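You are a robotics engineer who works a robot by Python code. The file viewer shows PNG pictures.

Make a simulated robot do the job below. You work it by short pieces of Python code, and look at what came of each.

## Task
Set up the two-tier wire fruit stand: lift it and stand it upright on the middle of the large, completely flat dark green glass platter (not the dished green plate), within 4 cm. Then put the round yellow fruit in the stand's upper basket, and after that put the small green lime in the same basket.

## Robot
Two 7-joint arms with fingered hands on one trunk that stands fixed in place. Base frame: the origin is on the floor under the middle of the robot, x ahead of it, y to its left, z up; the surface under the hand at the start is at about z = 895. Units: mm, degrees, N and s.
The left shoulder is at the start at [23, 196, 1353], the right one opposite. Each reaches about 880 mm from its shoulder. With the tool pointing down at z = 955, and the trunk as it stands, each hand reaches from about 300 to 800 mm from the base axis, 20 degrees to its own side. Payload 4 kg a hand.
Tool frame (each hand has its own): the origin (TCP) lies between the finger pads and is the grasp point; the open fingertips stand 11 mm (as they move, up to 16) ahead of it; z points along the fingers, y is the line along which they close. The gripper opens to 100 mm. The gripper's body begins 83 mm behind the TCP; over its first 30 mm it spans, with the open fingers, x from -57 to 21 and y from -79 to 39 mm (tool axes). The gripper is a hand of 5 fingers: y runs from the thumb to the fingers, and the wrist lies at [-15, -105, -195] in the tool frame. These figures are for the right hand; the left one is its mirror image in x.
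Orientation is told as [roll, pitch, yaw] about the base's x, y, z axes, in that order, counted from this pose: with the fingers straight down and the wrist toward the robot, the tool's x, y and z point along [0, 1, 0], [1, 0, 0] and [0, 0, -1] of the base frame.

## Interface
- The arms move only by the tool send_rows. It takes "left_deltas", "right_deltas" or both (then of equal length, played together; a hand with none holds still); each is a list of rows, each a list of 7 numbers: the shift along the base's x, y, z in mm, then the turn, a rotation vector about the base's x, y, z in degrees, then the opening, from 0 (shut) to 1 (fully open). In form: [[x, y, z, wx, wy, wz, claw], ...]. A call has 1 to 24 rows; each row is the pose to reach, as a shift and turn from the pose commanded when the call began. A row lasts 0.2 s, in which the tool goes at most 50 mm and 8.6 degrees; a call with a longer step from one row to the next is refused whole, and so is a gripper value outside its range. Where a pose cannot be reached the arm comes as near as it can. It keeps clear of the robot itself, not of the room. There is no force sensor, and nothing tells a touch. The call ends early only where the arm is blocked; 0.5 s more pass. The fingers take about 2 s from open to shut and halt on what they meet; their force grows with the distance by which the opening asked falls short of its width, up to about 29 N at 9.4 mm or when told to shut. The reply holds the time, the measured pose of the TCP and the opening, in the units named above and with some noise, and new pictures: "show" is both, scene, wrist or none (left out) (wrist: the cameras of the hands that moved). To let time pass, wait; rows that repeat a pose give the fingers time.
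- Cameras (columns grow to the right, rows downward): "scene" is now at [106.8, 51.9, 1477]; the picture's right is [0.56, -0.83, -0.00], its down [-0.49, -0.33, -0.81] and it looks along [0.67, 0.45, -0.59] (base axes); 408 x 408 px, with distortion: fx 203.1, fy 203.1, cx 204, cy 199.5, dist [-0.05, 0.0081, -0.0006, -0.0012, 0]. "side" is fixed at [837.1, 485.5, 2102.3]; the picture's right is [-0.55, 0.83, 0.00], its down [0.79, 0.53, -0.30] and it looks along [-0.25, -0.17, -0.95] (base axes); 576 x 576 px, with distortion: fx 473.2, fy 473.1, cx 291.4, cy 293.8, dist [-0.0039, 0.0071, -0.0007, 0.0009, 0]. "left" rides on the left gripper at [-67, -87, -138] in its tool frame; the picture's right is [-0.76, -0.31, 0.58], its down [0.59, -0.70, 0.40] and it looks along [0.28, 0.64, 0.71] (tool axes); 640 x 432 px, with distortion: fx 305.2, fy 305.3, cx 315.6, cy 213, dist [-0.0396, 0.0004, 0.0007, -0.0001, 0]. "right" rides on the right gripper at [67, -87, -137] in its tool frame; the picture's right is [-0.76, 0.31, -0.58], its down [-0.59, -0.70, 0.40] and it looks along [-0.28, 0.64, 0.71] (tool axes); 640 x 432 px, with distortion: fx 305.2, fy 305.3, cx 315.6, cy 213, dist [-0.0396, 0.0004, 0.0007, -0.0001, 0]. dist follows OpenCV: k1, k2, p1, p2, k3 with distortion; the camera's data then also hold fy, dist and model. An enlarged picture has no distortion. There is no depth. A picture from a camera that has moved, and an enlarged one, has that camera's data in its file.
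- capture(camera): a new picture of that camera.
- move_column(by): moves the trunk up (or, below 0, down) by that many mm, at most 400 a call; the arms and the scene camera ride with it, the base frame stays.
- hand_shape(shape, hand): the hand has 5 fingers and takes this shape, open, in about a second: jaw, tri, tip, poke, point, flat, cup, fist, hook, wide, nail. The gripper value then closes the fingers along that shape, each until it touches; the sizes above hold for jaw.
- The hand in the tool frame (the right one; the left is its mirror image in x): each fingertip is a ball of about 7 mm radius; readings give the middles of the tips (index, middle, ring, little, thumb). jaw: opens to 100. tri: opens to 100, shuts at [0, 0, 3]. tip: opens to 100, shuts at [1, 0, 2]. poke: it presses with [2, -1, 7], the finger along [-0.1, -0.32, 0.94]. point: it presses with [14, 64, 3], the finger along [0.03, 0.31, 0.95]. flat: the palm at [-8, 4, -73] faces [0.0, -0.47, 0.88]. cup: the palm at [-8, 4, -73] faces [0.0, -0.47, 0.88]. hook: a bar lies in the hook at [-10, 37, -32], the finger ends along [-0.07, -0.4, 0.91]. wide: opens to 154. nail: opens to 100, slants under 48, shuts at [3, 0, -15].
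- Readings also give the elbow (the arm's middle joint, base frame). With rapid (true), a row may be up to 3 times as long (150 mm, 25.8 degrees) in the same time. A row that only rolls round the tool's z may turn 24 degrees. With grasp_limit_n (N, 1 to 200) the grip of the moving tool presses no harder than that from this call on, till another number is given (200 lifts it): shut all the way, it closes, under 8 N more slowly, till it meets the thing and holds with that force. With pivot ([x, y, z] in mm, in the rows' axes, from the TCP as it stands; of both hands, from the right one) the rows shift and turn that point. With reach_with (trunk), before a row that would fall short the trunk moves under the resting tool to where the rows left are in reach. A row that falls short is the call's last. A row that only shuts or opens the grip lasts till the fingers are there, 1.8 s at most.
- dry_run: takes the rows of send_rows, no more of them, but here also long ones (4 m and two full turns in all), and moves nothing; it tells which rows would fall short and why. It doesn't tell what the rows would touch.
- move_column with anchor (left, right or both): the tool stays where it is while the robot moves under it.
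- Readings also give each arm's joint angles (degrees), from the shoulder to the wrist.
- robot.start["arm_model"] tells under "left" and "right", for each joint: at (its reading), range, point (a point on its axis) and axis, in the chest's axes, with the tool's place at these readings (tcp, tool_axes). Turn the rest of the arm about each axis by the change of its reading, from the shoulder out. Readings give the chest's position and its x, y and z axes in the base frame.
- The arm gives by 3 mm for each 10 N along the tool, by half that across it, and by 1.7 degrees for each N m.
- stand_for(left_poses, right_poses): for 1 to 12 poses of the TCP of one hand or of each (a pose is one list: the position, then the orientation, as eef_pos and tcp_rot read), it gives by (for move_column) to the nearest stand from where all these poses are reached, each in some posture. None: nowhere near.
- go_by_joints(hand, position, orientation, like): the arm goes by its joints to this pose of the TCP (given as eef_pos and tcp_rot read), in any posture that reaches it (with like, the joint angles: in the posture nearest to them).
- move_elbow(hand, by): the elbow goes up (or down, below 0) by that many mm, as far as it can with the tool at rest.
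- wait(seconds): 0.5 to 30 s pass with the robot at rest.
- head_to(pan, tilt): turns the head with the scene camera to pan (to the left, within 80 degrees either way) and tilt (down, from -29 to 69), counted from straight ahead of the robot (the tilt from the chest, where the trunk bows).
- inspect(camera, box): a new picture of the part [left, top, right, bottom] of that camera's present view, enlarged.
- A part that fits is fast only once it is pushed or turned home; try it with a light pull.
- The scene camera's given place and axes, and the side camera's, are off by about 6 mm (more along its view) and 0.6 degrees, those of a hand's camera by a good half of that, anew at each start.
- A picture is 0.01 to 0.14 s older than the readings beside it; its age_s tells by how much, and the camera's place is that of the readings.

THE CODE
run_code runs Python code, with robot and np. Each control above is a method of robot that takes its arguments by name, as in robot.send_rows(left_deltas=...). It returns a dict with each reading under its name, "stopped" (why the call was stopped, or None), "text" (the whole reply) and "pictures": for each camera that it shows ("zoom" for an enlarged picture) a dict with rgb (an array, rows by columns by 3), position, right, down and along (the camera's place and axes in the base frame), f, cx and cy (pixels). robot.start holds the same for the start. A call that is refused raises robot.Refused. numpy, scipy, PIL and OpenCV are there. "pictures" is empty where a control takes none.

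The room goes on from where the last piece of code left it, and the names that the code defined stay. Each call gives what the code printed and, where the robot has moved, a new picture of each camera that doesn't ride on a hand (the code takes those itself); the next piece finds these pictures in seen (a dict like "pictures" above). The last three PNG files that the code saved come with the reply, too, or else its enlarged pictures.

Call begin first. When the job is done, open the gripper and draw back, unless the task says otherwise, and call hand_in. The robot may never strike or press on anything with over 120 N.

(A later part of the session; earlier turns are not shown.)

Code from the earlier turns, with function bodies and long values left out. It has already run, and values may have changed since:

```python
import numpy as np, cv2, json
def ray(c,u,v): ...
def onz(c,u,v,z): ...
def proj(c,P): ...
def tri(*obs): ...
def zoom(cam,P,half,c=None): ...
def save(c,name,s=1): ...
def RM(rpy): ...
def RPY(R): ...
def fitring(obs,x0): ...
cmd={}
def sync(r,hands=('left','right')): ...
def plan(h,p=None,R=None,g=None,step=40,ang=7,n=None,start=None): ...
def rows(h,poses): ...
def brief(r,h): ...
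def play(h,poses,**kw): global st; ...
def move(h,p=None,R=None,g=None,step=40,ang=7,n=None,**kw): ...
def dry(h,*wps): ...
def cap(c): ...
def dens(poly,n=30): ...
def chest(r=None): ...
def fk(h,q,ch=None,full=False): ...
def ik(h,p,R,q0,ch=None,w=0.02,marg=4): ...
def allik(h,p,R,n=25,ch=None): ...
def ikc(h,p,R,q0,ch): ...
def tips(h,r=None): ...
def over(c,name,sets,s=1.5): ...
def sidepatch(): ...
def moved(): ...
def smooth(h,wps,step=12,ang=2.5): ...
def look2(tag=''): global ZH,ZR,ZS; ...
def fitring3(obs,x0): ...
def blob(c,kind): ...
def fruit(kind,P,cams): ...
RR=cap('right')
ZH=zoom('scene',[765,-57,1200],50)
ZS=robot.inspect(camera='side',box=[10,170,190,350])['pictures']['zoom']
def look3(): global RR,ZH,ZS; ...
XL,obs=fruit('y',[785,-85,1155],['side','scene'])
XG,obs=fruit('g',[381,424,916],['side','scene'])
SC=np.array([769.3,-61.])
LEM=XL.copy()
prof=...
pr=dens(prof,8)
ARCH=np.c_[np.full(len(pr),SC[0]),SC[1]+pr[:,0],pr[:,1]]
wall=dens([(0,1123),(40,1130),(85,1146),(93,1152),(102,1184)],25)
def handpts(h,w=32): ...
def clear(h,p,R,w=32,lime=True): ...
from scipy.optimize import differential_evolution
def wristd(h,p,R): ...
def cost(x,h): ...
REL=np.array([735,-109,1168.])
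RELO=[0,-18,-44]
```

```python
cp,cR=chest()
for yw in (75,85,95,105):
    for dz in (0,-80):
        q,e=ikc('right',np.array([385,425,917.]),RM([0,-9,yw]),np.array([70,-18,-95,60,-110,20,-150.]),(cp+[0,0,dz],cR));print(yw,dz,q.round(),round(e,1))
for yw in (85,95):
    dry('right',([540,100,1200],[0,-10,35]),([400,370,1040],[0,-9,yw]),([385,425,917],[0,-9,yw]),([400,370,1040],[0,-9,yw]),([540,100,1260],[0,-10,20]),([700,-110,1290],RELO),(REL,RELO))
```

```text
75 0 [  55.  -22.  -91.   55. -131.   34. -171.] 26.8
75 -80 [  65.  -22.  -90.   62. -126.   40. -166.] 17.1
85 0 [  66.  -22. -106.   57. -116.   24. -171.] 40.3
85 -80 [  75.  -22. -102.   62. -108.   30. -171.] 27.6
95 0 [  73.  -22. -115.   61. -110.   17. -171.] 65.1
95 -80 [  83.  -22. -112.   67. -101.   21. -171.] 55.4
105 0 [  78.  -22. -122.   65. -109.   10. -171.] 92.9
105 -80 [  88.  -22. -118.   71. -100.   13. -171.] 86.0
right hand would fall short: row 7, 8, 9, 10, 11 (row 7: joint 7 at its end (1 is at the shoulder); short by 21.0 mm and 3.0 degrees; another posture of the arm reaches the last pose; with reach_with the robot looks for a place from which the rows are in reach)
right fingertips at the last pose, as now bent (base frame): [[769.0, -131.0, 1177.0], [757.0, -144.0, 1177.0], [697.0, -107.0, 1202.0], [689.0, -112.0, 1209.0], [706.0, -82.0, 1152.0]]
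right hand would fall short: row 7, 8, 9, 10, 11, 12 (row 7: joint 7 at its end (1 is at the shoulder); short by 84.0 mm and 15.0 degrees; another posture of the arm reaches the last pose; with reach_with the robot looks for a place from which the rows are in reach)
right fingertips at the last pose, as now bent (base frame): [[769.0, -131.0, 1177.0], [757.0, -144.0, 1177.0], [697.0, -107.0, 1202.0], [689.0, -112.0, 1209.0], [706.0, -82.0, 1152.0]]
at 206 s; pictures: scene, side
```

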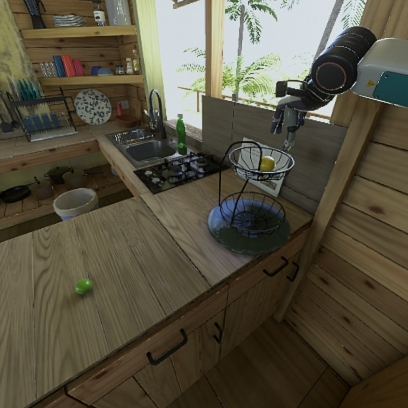

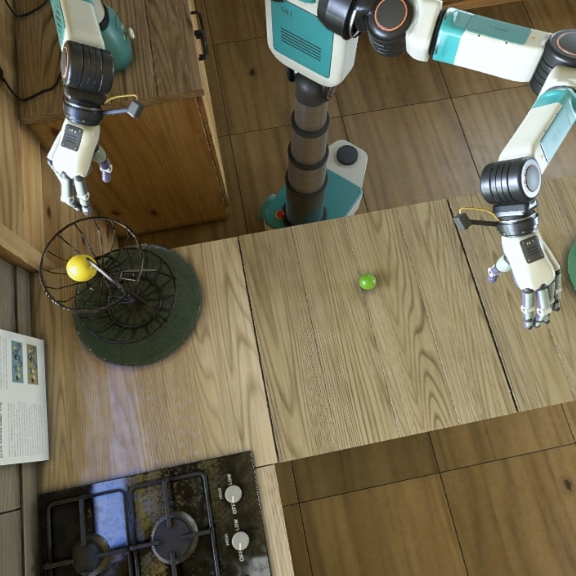

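```python
move('right',[540,-200,1290],[0,-12,0],step=25)
st=robot.hand_shape(shape='tri',hand='left');cmd['left'][2]=1.0;print(st['left_fingertips'])
def cost(x,h):
    p=x[:3];R=RM(x[3:6]);c=clear(h,p,R)
    c2=min(clear(h,p+[0,0,k],R).min() for k in (15,30,50,75))
    r=np.linalg.norm(p[:2]-SC);drop=p[2]-(1148.5+0.4*(r-31))
    return drop+0.1*r+10*np.maximum(0,np.array([14,6.5,9])-c).sum()+10*max(0,8-c2)+3*max(0,wristd(h,p,R)-642)+0.03*abs(x[3])
for seed in (1,2):
    s=differential_evolution(cost,[(690,780),(-130,-20),(1150,1190),(-25,25),(-30,0),(-80,10)],args=('left',),seed=seed,maxiter=50,popsize=10,polish=False)
    x=s.x;print(np.round(x,1).tolist(),round(s.fun,1),clear('left',x[:3],RM(x[3:6])).round(1),wristd('left',x[:3],RM(x[3:6])))
REL=x[:3].copy();RELO=x[3:6].copy()
dry('left',([380,470,1100],[0,-7,30]),([385,425,917],[0,-7,30]),([385,425,1040],[0,-7,30]),([540,200,1270],[0,-10,0]),([640,-40,1290],RELO),([*REL[:2],1280],RELO),(REL,RELO))
```

```text
right t 208.3 [538.1, -201.9, 1290.9] [0.2, -12.0, -0.1] open 69.4 J [110.2, 58.9, -90.6, 118.2, -116.5, 74.7, -116.9] elbow [214.9, -474.6, 1400.0]  
[[-9.2, 54.2, 0.7], [8.6, 57.6, 4.2], [24.0, -16.4, -35.1], [35.5, -12.7, -40.9], [-0.4, -57.6, 3.2]]
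[724.6, -93.7, 1166.8, 14.4, -14.6, -62.3] 14.5 [14.   6.5 12.4] 624.9656305410731
[728.1, -101.2, 1167.6, 10.7, -14.4, -57.8] 14.5 [14.1  6.5 10.5] 632.6465081624775
every row is in reach
left fingertips at the last pose, as now bent (base frame): [[750.0, -153.0, 1180.0], [767.0, -145.0, 1180.0], [730.0, -72.0, 1202.0], [739.0, -68.0, 1210.0], [700.0, -55.0, 1151.0]]
at 209 s; pictures: scene, side
```

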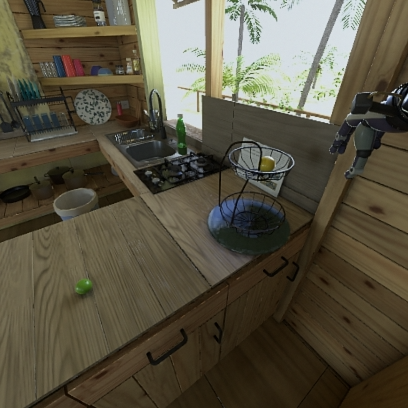

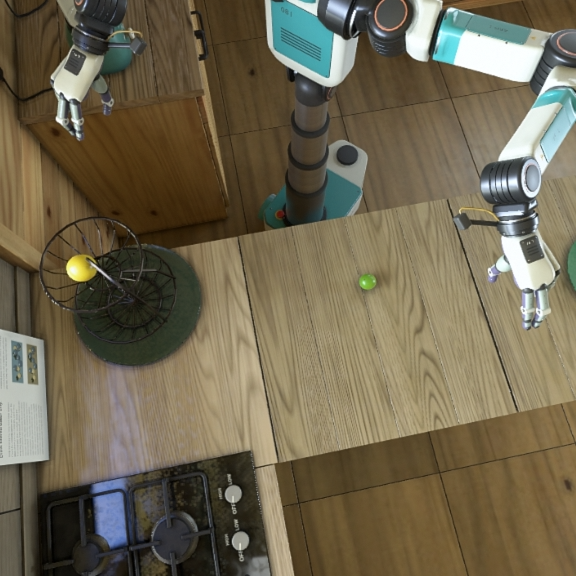

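```python
move('left',[390,500,1150],[0,-10,35],step=30)
oA=blob(zoom('left',[385,425,915],50),'g')[0]
move('left',[380,425,1010],[0,-7,30],step=20,g=0.75)
st=robot.wait(seconds=0.5);brief(st,'left')
oB,s=blob(zoom('left',[385,425,915],55),'g')
print(tri(oA,oB),tri(obs[0],oB),onz(*oA,915.5),onz(*oB,915.5),onz(*obs[0],915.5),s*2*np.linalg.norm(onz(*oB,915.5)-oB[0]['position']))
LL=cap('left');over(LL,'a.png',[(tips('left'),'red'),(onz(*oB,915.5),'blue')])
```

```text
left t 211.3 [390.3, 497.8, 1148.4] [0.2, -10.2, 34.7] open 98.9 J [57.2, 106.4, -64.5, 129.2, 45.8, -60.2, 76.8] elbow [-26.0, 534.0, 1383.0]  
left t 213.4 [381.4, 422.6, 1009.1] [0.0, -7.0, 30.1] open 72.0 J [47.1, 93.9, -77.8, 131.3, 20.5, -60.1, 96.3] elbow [32.2, 540.1, 1331.3]  
left t 213.9 [381.2, 422.9, 1009.4] [0.0, -7.0, 30.1] open 72.0 J [47.1, 94.0, -77.8, 131.2, 20.6, -60.0, 96.2] elbow [30.1, 541.3, 1336.1]  
(array([374.2, 418.9, 920.9]), [0.5, 0.5]) (array([378.3, 427.1, 902.8]), [0.9, 0.9]) [375.29294733 419.37274288 915.5       ] [374.90304017 421.71186946 915.5       ] [383.8627703  427.05329725 915.5       ] [41.07763293 42.78091875 44.05617624]
at 214 s; pictures: scene, side, a.png
```

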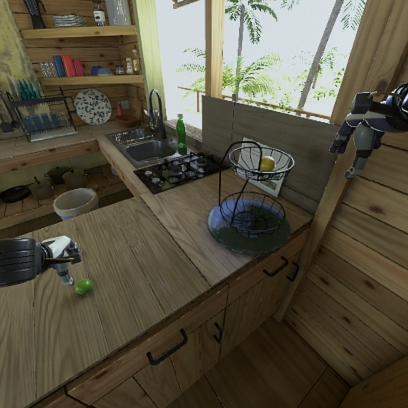

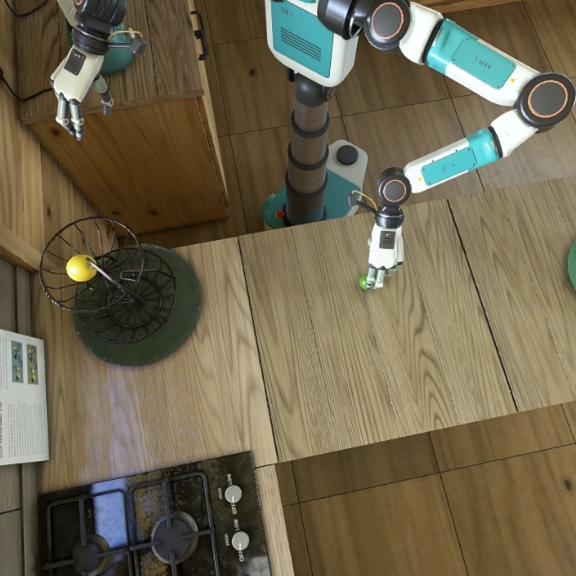

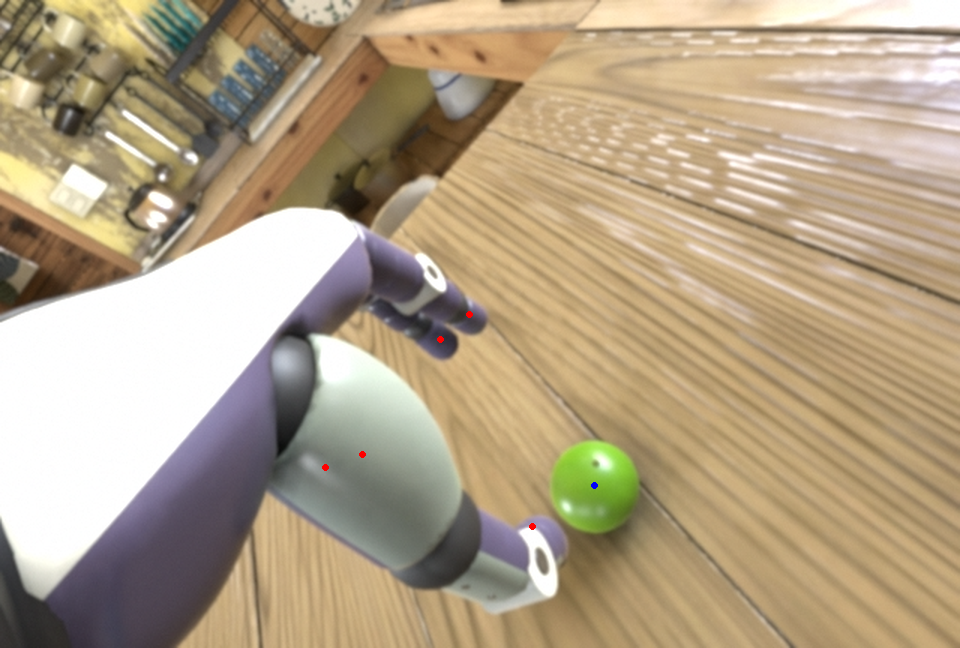

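```python
GP=np.array([380,424,917.])
move('left',GP+[-2,-1,42],step=12)
o,s=blob(zoom('left',GP,70),'g');Xn=onz(*o,915.5);print(Xn,s*2*np.linalg.norm(Xn-o[0]['position']))
if np.linalg.norm(Xn-[375,422,915.5])<6:
    move('left',GP,step=7)
    st=robot.wait(seconds=0.5);brief(st,'left');print(st['left_fingertips'])
over(robot.inspect(camera='left',box=[220,170,480,346])['pictures']['zoom'],'a.png',[(tips('left'),'red'),(GP,'blue')])
over(zoom('scene',GP+[0,0,20],34),'b.png',[],2)
over(zoom('side',GP+[0,0,20],48),'c.png',[],1.3)
```

```text
left t 215.2 [380.3, 422.5, 958.7] [0.0, -7.0, 30.1] open 72.0 J [42.9, 89.3, -81.2, 126.6, 12.1, -58.5, 102.3] elbow [51.4, 538.8, 1309.6]  
[374.56203001 422.34993777 915.5       ] [40.96698387 42.91220596 44.24638477]
left t 217.0 [380.3, 422.2, 915.9] [-0.1, -7.0, 30.1] open 72.0 J [39.6, 84.8, -83.0, 121.2, 6.3, -56.9, 106.6] elbow [65.4, 536.8, 1286.8]  
left t 217.5 [380.2, 421.9, 916.0] [-0.1, -6.9, 30.0] open 72.0 J [39.6, 84.8, -83.0, 121.2, 6.3, -56.9, 106.6] elbow [65.4, 536.8, 1286.8]  
[[-8.7, 44.1, 3.0], [9.1, 44.1, 4.2], [24.3, -15.2, -41.3], [33.7, -15.7, -47.7], [0.1, -45.5, 2.9]]
at 217 s; pictures: scene, side, a.png, b.png, c.png
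```

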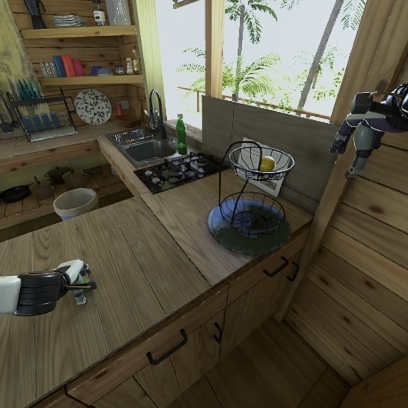

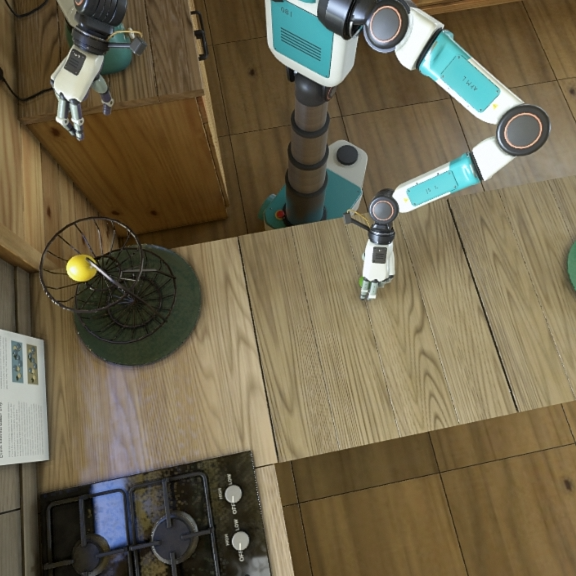

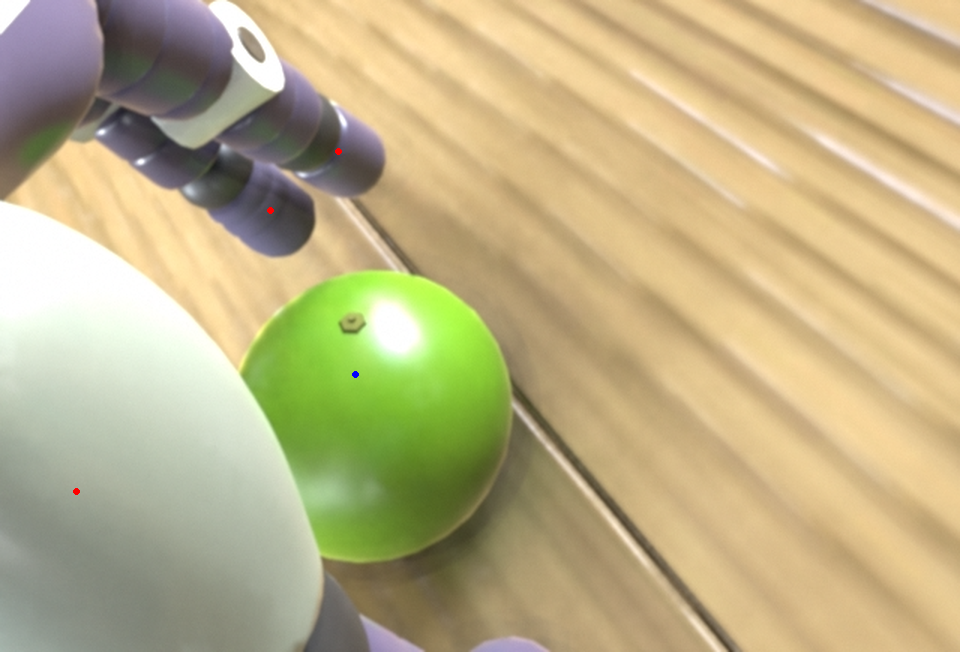

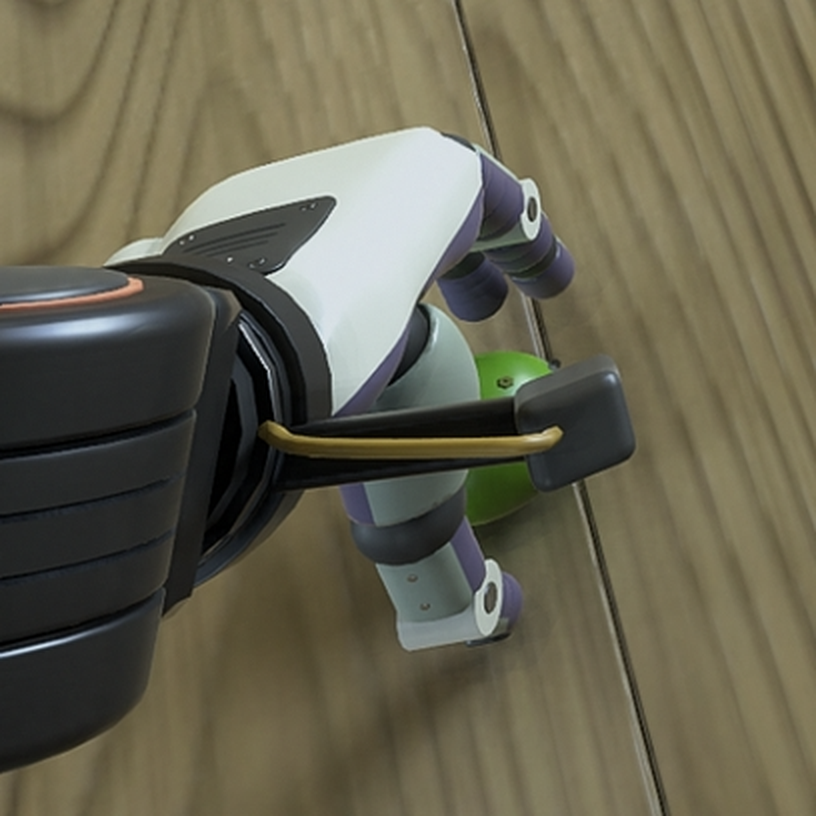

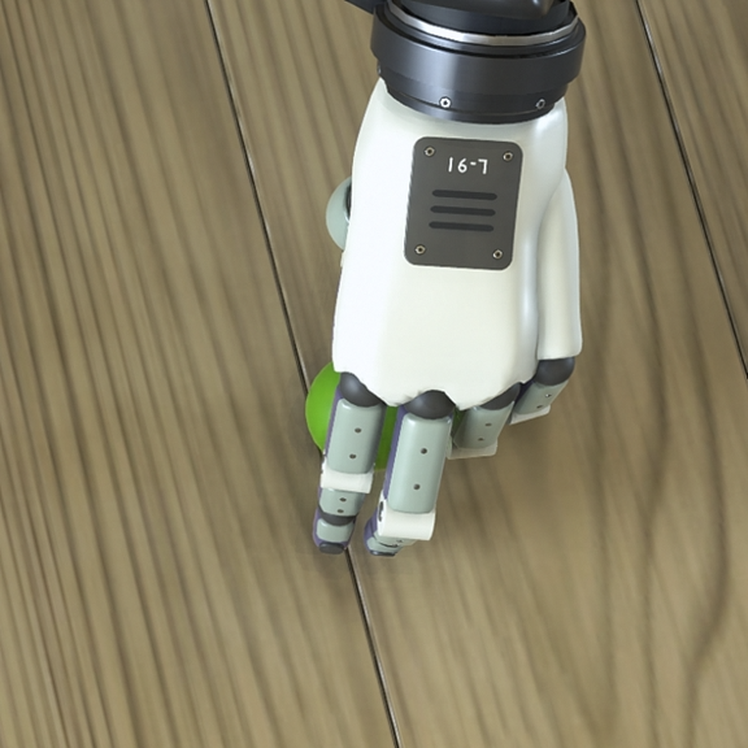

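```python
move('left',g=0.52,n=1,grasp_limit_n=10);print(st['left_fingertips'])
move('left',g=0.18,n=1);st=robot.wait(seconds=1);brief(st,'left');print(st['left_fingertips'])
move('left',GP+[0,0,50],step=8);st=robot.wait(seconds=0.7);brief(st,'left');print(st['left_fingertips'])
over(robot.inspect(camera='left',box=[220,170,480,346])['pictures']['zoom'],'a.png',[(tips('left'),'red'),(np.array(st['left_eef_pos']),'blue')])
over(zoom('scene',GP+[0,0,55],34),'b.png',[],2)
```

```text
left t 219.0 [380.3, 421.9, 916.2] [-0.1, -6.9, 30.0] open 53.5 J [39.6, 84.8, -83.0, 121.2, 6.3, -56.9, 106.6] elbow [65.4, 536.8, 1286.8]  
[[-9.2, 33.2, 3.7], [8.5, 32.2, 3.5], [24.7, -17.3, -40.2], [33.3, -15.6, -49.0], [0.3, -34.6, 2.8]]
left t 220.1 [380.2, 421.9, 916.2] [-0.1, -6.9, 30.0] open 32.4 J [39.6, 84.8, -83.0, 121.2, 6.3, -56.9, 106.6] elbow [65.4, 536.8, 1286.8]  
left t 221.1 [380.3, 421.9, 916.1] [-0.1, -6.9, 30.0] open 31.0 J [39.6, 84.8, -83.0, 121.2, 6.3, -57.0, 106.6] elbow [65.4, 536.8, 1286.8]  
[[-9.2, 18.9, 3.6], [8.1, 21.0, 4.1], [22.6, -20.5, -52.3], [32.0, -17.5, -61.0], [-0.2, -28.3, 3.4]]
left t 222.8 [380.3, 423.1, 967.6] [-0.2, -6.9, 30.1] open 31.0 J [42.3, 90.1, -79.4, 127.4, 13.4, -58.8, 101.3] elbow [47.7, 537.6, 1315.6]  
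left t 223.5 [380.4, 423.2, 967.3] [-0.2, -6.8, 30.0] open 31.0 J [42.3, 90.0, -79.4, 127.4, 13.4, -58.8, 101.3] elbow [49.8, 539.5, 1316.6]  
[[-9.2, 18.9, 3.6], [8.1, 21.0, 4.1], [23.1, -18.9, -54.5], [32.1, -17.5, -61.6], [-0.2, -28.3, 3.4]]
at 224 s; pictures: scene, side, a.png, b.png
```

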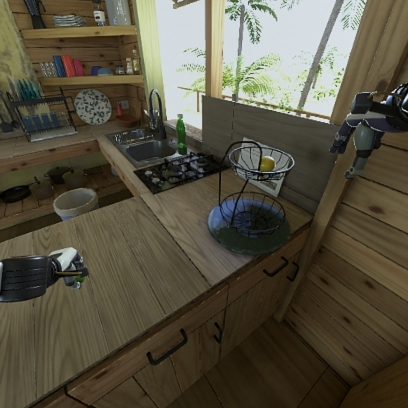

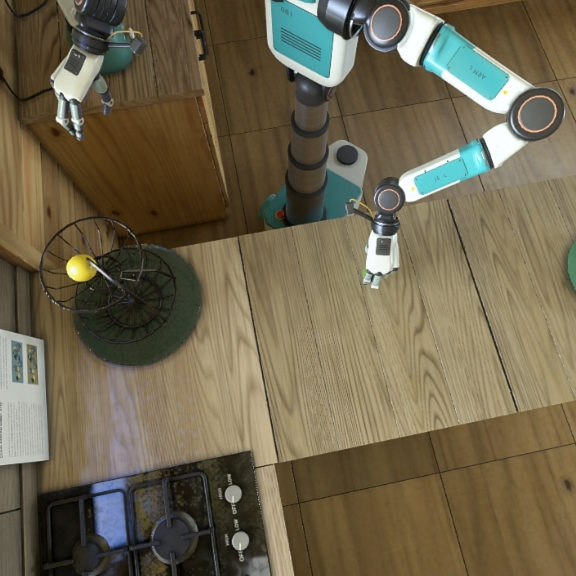

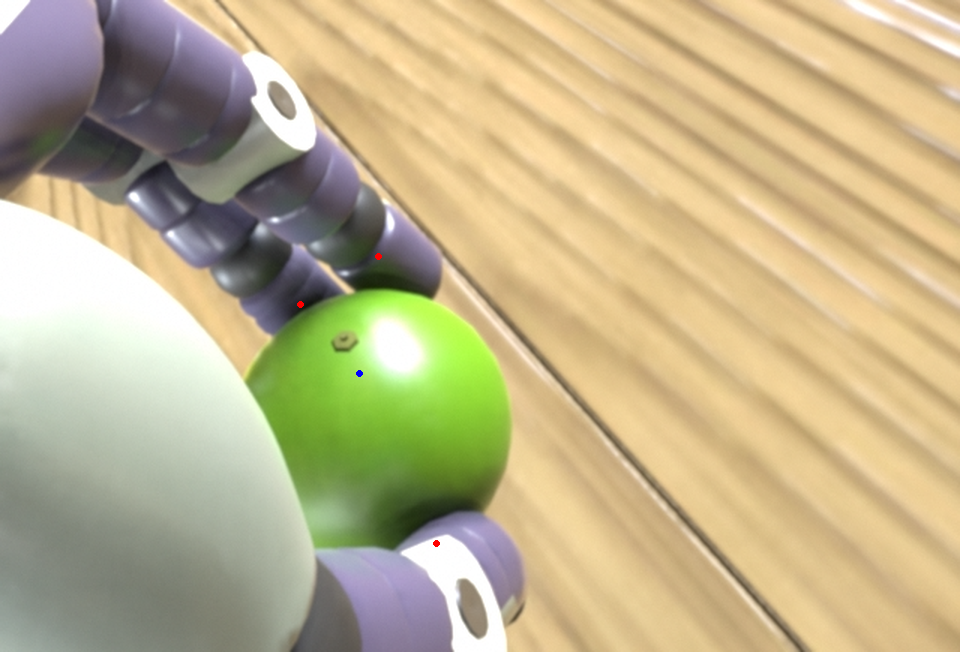

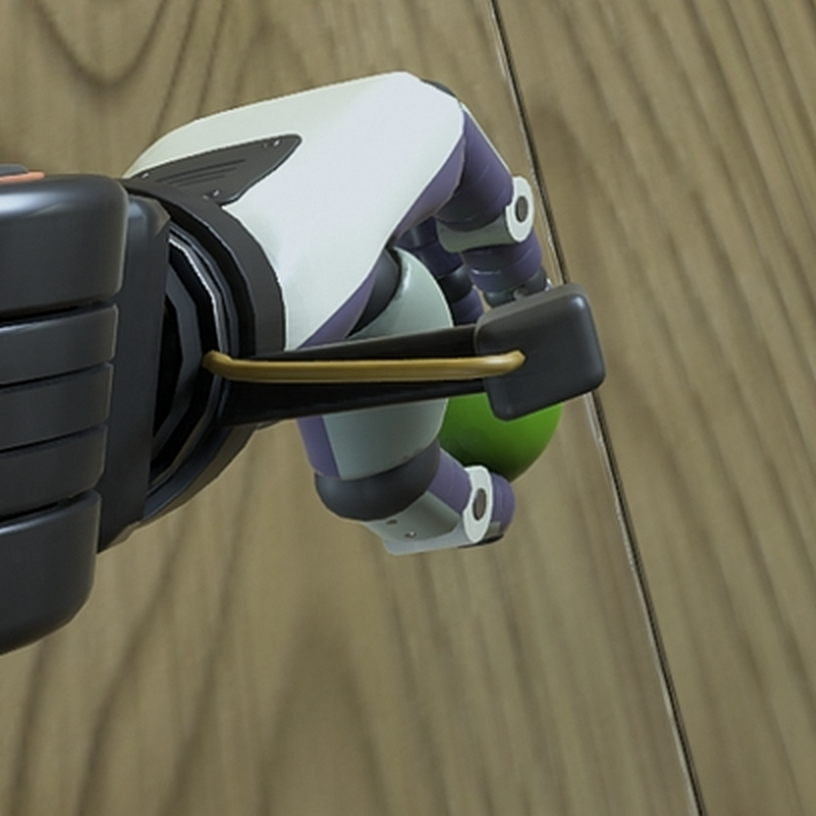

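```python
WP=[([420,400,1100],[0,-7,25]),([550,200,1270],[0,-10,-5]),([650,-40,1290],RELO),([*REL[:2],1270],RELO)]
dry('left',*WP,(REL,RELO))
play('left',smooth('left',WP,step=25,ang=5))
st=robot.wait(seconds=0.5);brief(st,'left');print(st['left_fingertips'])
def look4():
    global RR,ZH,ZS
    RR=cap('left');over(RR,'a.png',[(np.array([[*SC,1122.],LEM]),'red')])
    ZH=zoom('scene',[765,-57,1170],42);over(ZH,'b.png',[],2)
    ZS=robot.inspect(camera='side',box=[20,180,200,360])['pictures']['zoom'];save(ZS,'c.png',1.5)
look4()
```

```text
every row is in reach
left fingertips at the last pose, as now bent (base frame): [[733.0, -124.0, 1167.0], [747.0, -116.0, 1171.0], [722.0, -68.0, 1219.0], [728.0, -64.0, 1228.0], [715.0, -80.0, 1158.0]]
left t 233.0 [728.5, -104.2, 1269.7] [10.9, -14.5, -57.8] open 32.0 J [89.2, 0.1, -59.5, 41.0, 75.1, -56.6, -25.3] elbow [368.3, 170.4, 1344.7]  
left t 233.5 [728.5, -104.0, 1269.6] [10.9, -14.5, -57.8] open 32.0 J [89.2, 0.2, -59.6, 41.0, 75.0, -56.6, -25.2] elbow [368.3, 170.4, 1344.7]  
[[-9.0, 17.6, 2.4], [8.5, 19.8, 3.4], [22.8, -19.5, -55.4], [31.7, -17.5, -62.8], [-0.2, -27.6, 2.4]]
at 233 s; pictures: scene, side, a.png, b.png, c.png
```

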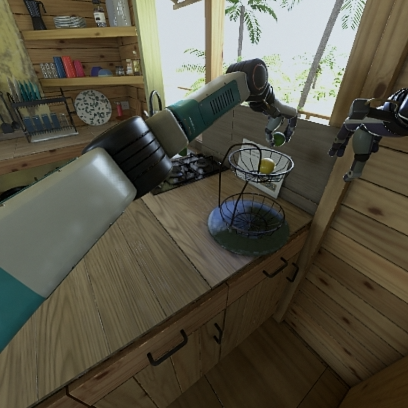

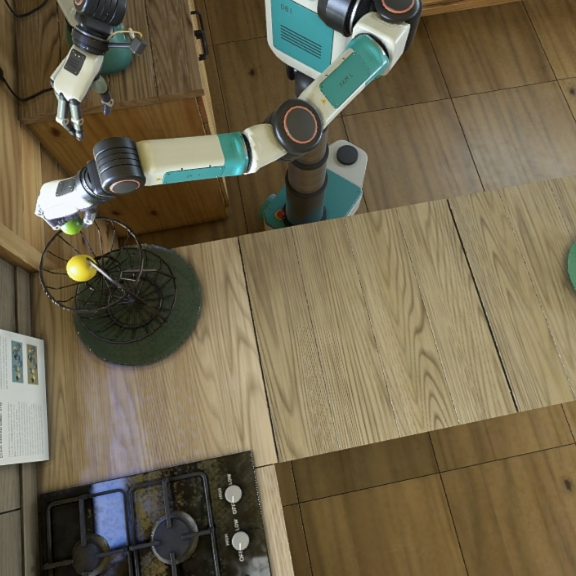

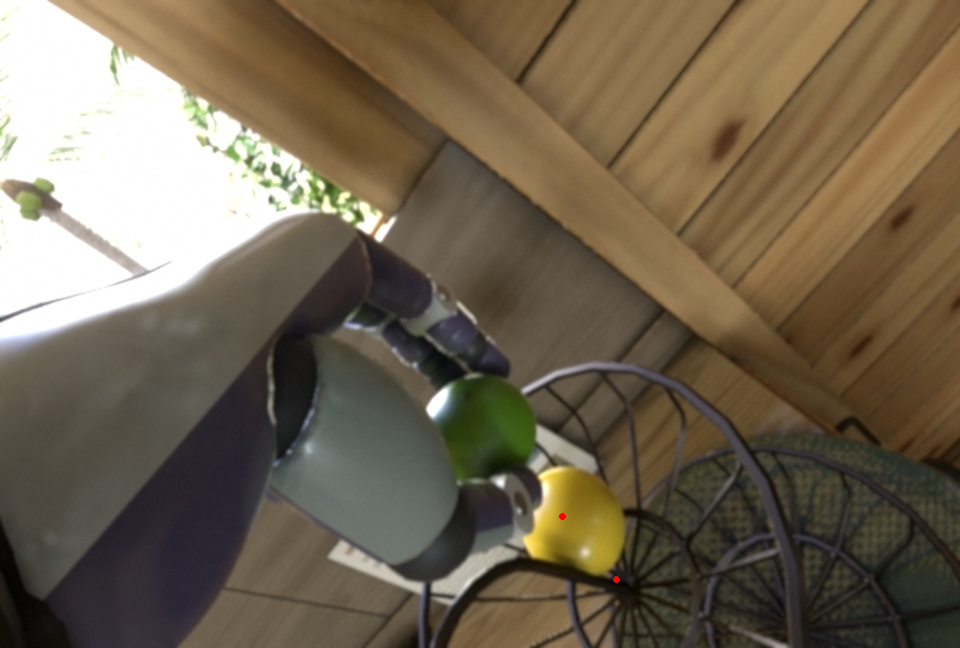

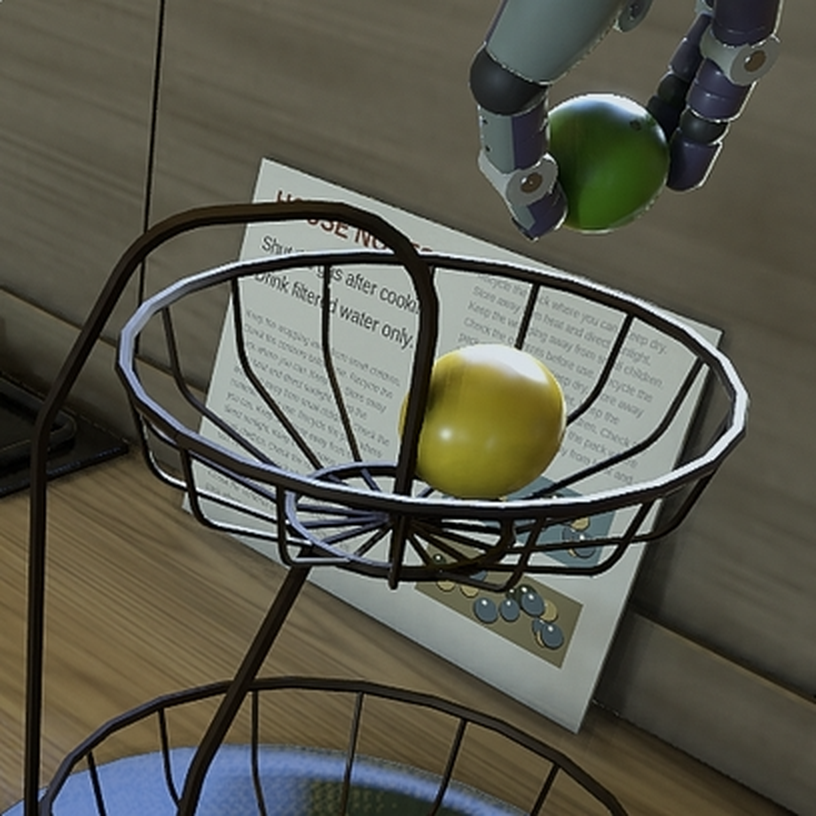

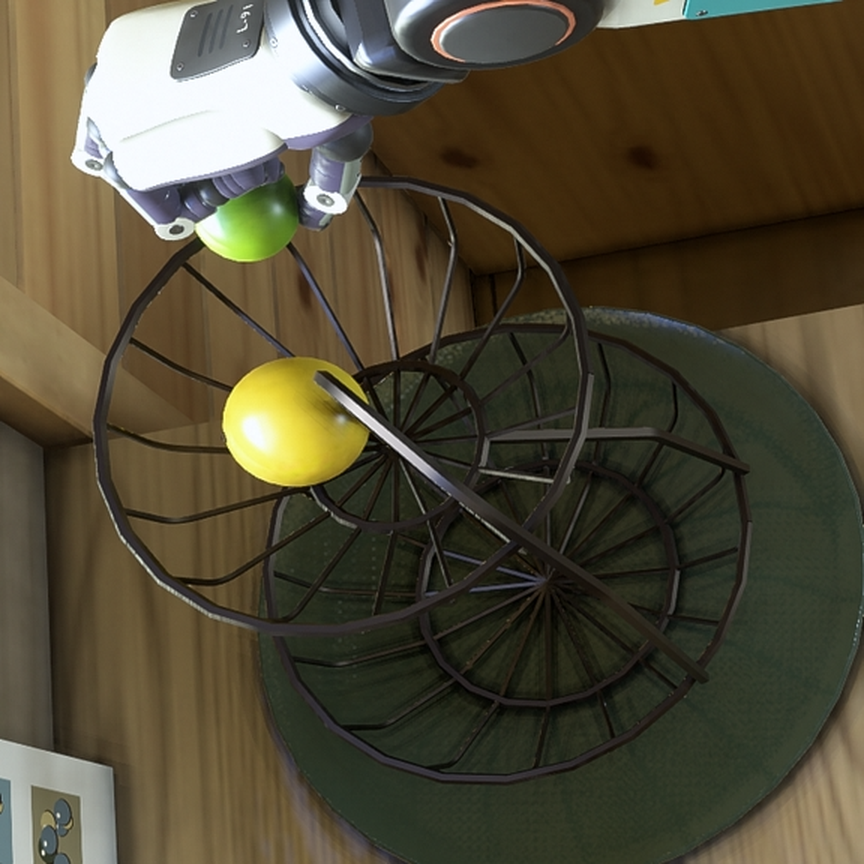

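```python
move('left',[728.5,-100,1225],step=12)
move('left',[728.5,-100,1188],step=6)
st=robot.wait(seconds=0.5);brief(st,'left')
print(clear('left',np.array(st['left_eef_pos']),RM(st['left_tcp_rot'])))
look4()
```

```text
left t 234.8 [730.0, -100.8, 1225.6] [10.9, -14.5, -57.8] open 32.0 J [84.5, 1.5, -60.1, 43.9, 73.0, -53.6, -24.9] elbow [367.7, 179.0, 1318.7]  
left t 236.6 [728.6, -101.4, 1187.8] [10.9, -14.5, -57.8] open 32.0 J [80.8, 2.0, -60.4, 44.8, 71.7, -50.9, -25.6] elbow [366.0, 178.9, 1297.5]  
left t 237.1 [728.6, -101.6, 1188.0] [10.9, -14.5, -57.8] open 32.0 J [80.8, 1.9, -60.4, 44.8, 71.7, -50.9, -25.6] elbow [366.3, 180.2, 1294.3]  
[21.61326604 15.49747859 17.11214495]
at 237 s; pictures: scene, side, a.png, b.png, c.png
```

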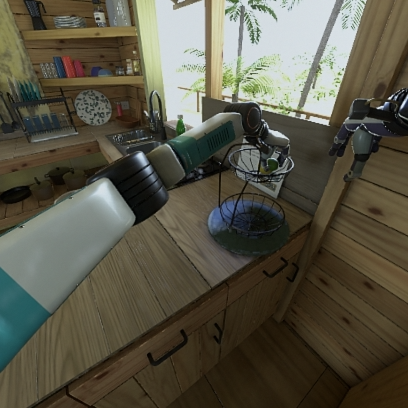

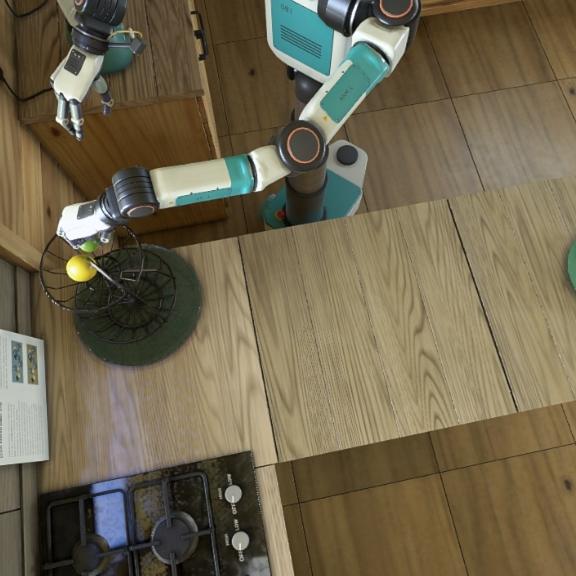

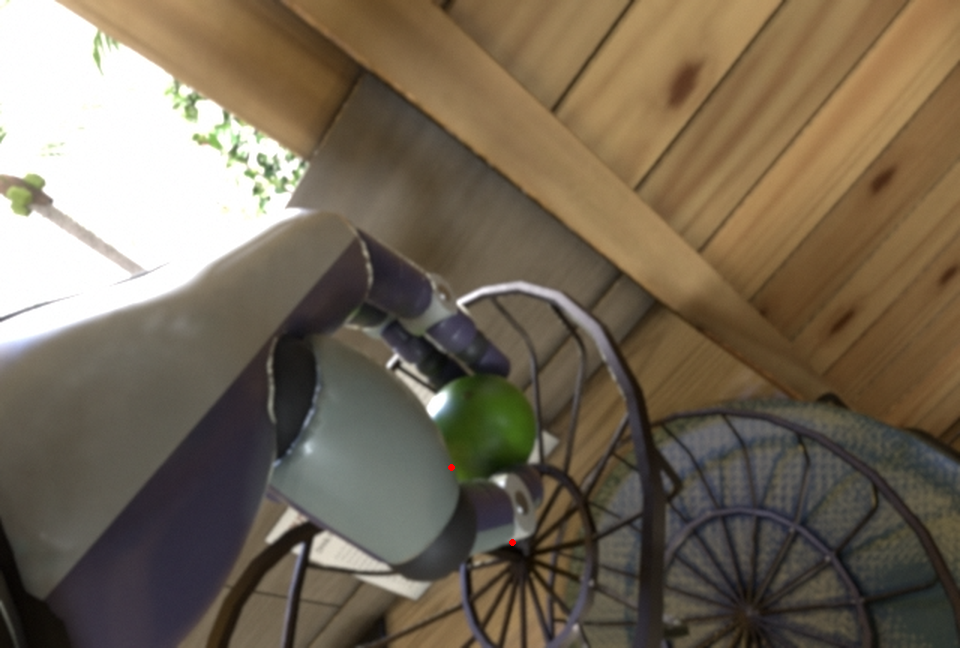

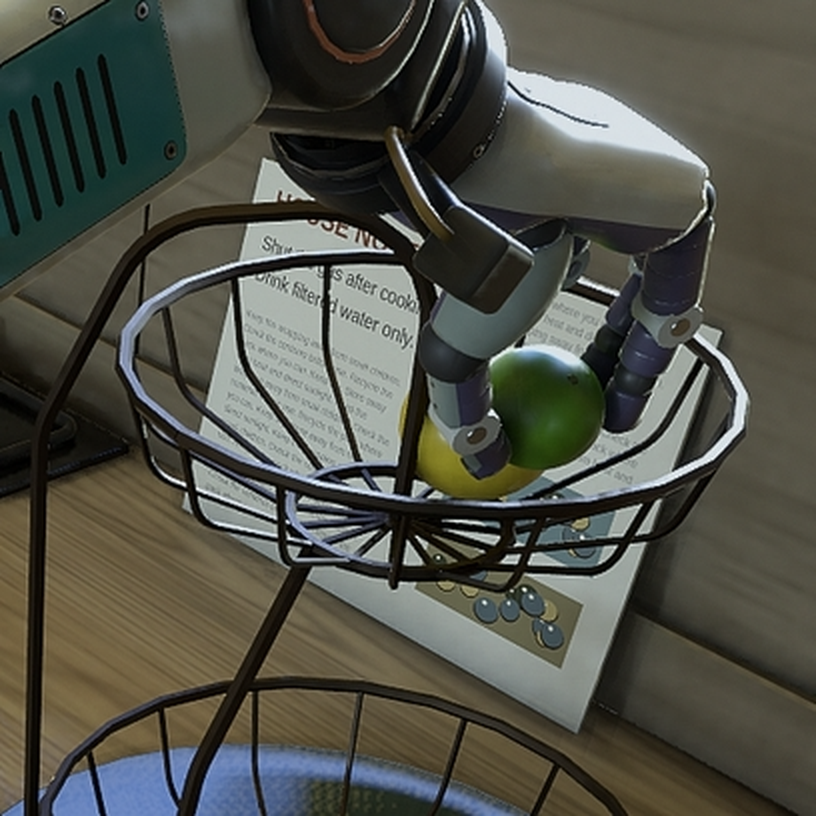

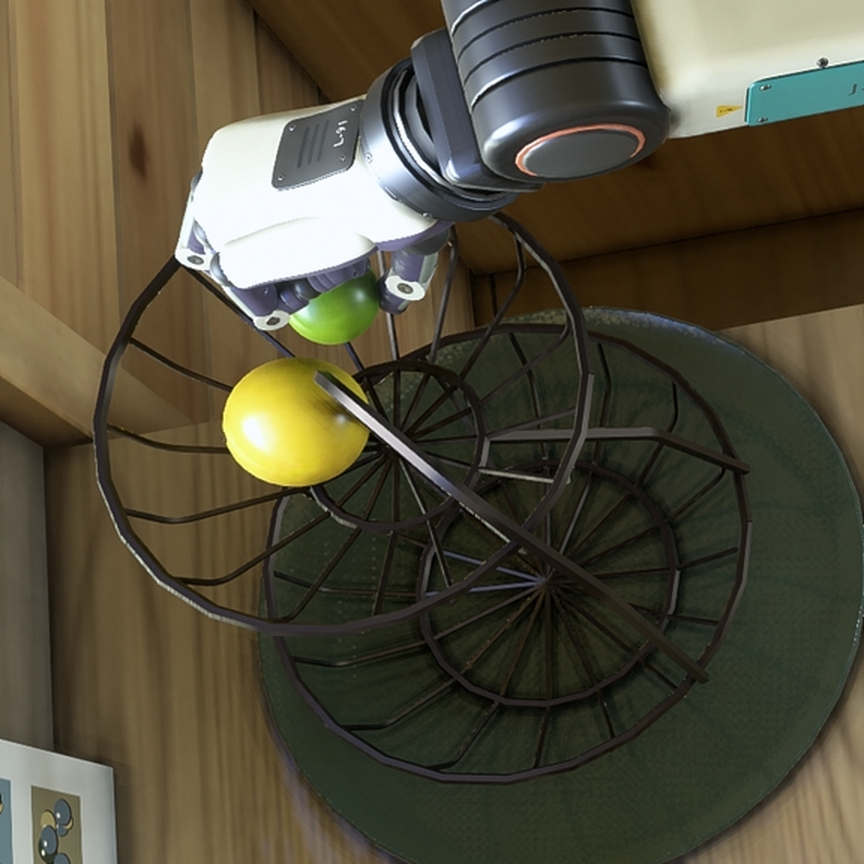

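```python
def patch(): return cv2.GaussianBlur(robot.inspect(camera='side',box=[36,280,76,320])['pictures']['zoom']['rgb'].astype(np.float32).mean(2),(0,0),2)
ref=patch()
def chg():
    a=patch();return float((np.abs(a/a.mean()-ref/ref.mean())>0.2).mean())
print('noise',chg())
for z in (1180,1174,1169):
    move('left',[730.5,-98.5,z],step=3);c=chg();print(z,c)
    if c>0.025: break
move('left',g=0.42,n=1);print(st['left_fingertips'])
move('left',g=0.52,n=1);print(st['left_fingertips'])
st=robot.wait(seconds=2);brief(st,'left');print(chg())
look4()
```

```text
noise 0.0
left t 238.2 [730.6, -100.0, 1179.4] [10.9, -14.5, -57.8] open 32.0 J [80.2, 1.8, -60.3, 44.2, 71.7, -50.4, -26.5] elbow [366.5, 180.2, 1290.8]  
1180 0.0
left t 238.8 [732.0, -99.9, 1174.7] [10.9, -14.5, -57.8] open 32.0 J [79.7, 1.7, -60.3, 44.0, 71.6, -49.8, -26.7] elbow [361.7, 179.9, 1287.1]  
1174 0.0
left t 239.7 [731.7, -99.5, 1168.5] [10.9, -14.5, -57.8] open 32.0 J [79.1, 1.9, -60.4, 44.3, 71.4, -49.5, -26.8] elbow [363.8, 177.7, 1287.9]  
1169 0.0
left t 241.2 [731.6, -99.5, 1169.0] [10.9, -14.5, -57.8] open 42.7 J [79.1, 1.9, -60.4, 44.3, 71.4, -49.5, -26.7] elbow [363.8, 177.7, 1287.9]  
[[-8.9, 26.1, 3.6], [9.4, 27.0, 4.1], [23.3, -20.2, -51.5], [31.7, -17.8, -58.9], [0.2, -32.1, 3.2]]
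left t 242.1 [730.7, -99.4, 1169.9] [10.9, -14.6, -57.7] open 52.3 J [79.1, 1.9, -60.4, 44.4, 71.3, -49.5, -26.7] elbow [363.8, 177.7, 1287.9]  
[[-8.4, 34.4, 3.3], [8.9, 32.9, 3.5], [24.4, -16.8, -41.6], [32.8, -15.7, -49.7], [-0.1, -34.2, 2.7]]
left t 244.1 [730.7, -99.8, 1169.8] [10.9, -14.6, -57.7] open 52.2 J [79.1, 1.9, -60.4, 44.4, 71.3, -49.5, -26.7] elbow [363.8, 177.7, 1287.9]  
0.07965615354938271
at 244 s; pictures: scene, side, a.png, b.png, c.png
```

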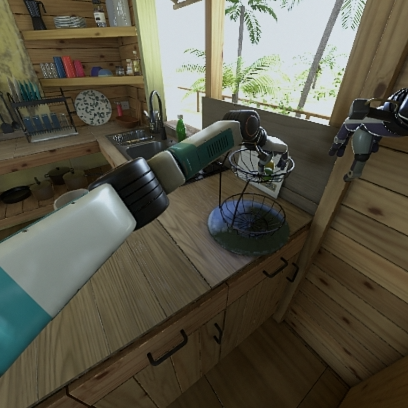

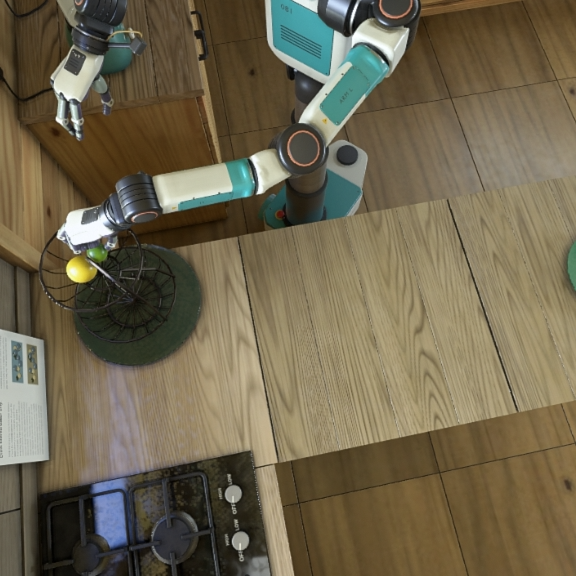

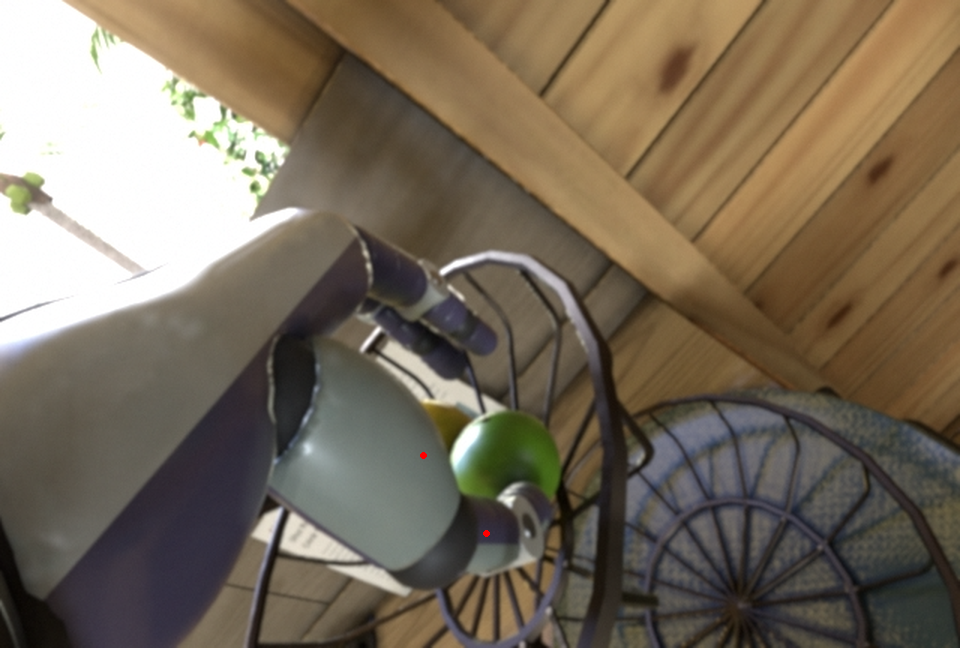

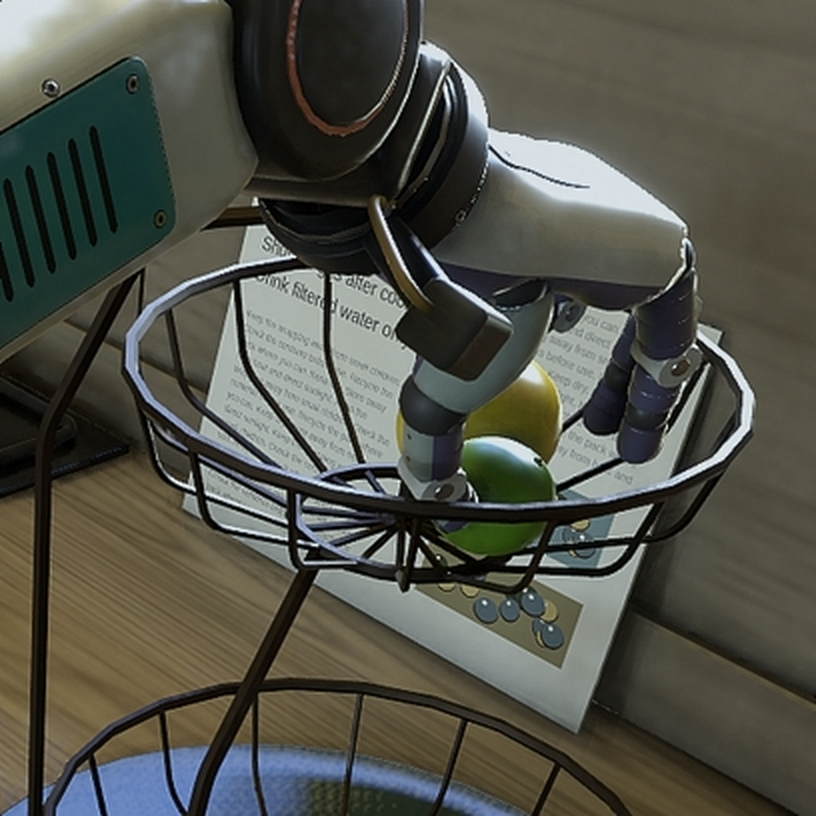

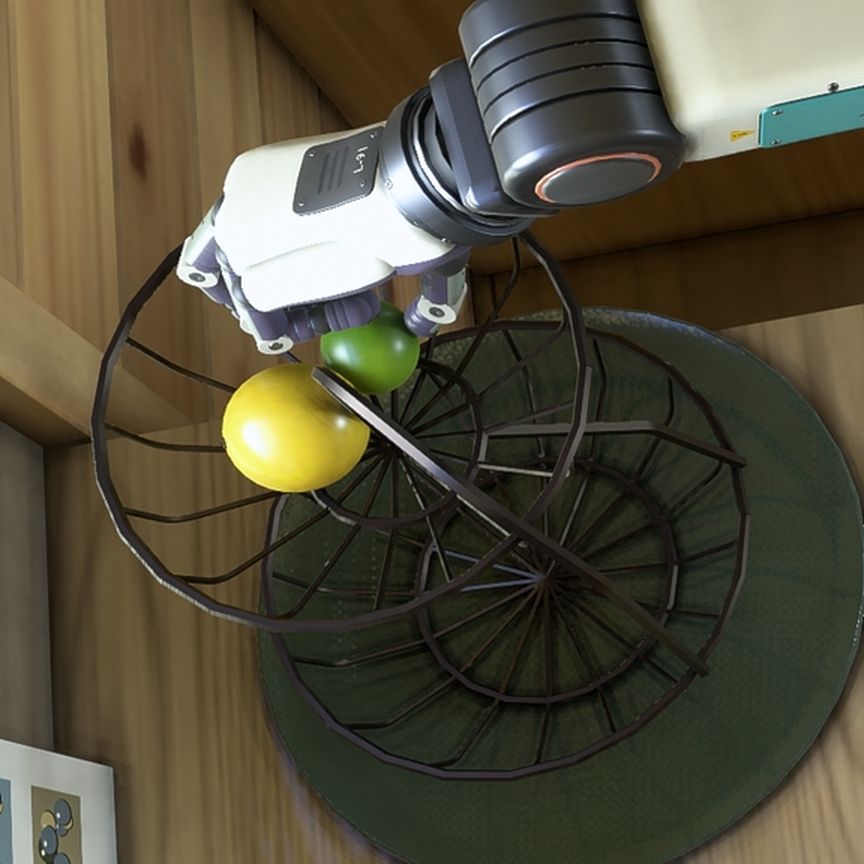

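```python
move('left',[730.5,-96.5,1195],step=4)
move('left',[728,-97,1285],step=12)
play('left',smooth('left',[([620,30,1300],[5,-12,-35]),([480,330,1280],[0,-10,10])],step=30,ang=6))
move('left',g=1.0,n=1);move('right',g=1.0,n=1)
st=robot.wait(seconds=3)
ZH=zoom('scene',[765,-57,1070],66);over(ZH,'b.png',[],2)
ZS=robot.inspect(camera='side',box=[25,195,215,385])['pictures']['zoom'];save(ZS,'c.png',1.5)
ZR=zoom('right',[765,-57,1100],130);save(ZR,'a.png',1.5)
A1,_=fruit('y',[785,-85,1155],['side','scene']);B1,_=fruit('g',[745,-80,1150],['side','scene'])
```

```text
left t 246.0 [731.9, -97.2, 1195.8] [10.9, -14.5, -57.8] open 52.0 J [81.3, 1.9, -59.5, 44.4, 71.6, -51.8, -26.2] elbow [364.6, 180.4, 1296.6]  
left t 248.0 [728.3, -99.3, 1284.3] [10.9, -14.5, -57.8] open 52.0 J [89.8, 0.1, -57.8, 40.6, 74.3, -58.1, -25.8] elbow [368.7, 170.7, 1354.9]  
left t 252.6 [480.7, 328.9, 1279.6] [-0.1, -10.0, 9.8] open 52.0 J [74.5, 76.1, -50.0, 124.9, 61.9, -84.7, 53.4] elbow [127.0, 523.6, 1329.7]  
left t 253.8 [481.2, 328.4, 1279.6] [-0.1, -10.0, 9.8] open 100.0 J [74.5, 76.0, -50.1, 124.9, 61.9, -84.8, 53.4] elbow [130.1, 522.0, 1330.9]  
right t 254.8 [538.1, -202.0, 1290.8] [0.2, -12.0, -0.1] open 99.1 J [109.3, 59.1, -91.1, 118.7, -117.6, 74.1, -116.3] elbow [218.8, -473.4, 1403.1]  
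[ 788.9  -86.2 1160.6] [4.9, 4.9] [array([55.7, 56.6, 57.8]), array([27.3, 41.5, 48.8])]
[ 741.   -83.2 1156.9] [1.7, 1.7] [array([40.3, 41.7, 42.9]), array([15.5, 38.5, 41.3])]
at 258 s; pictures: scene, side, b.png, c.png, a.png
```

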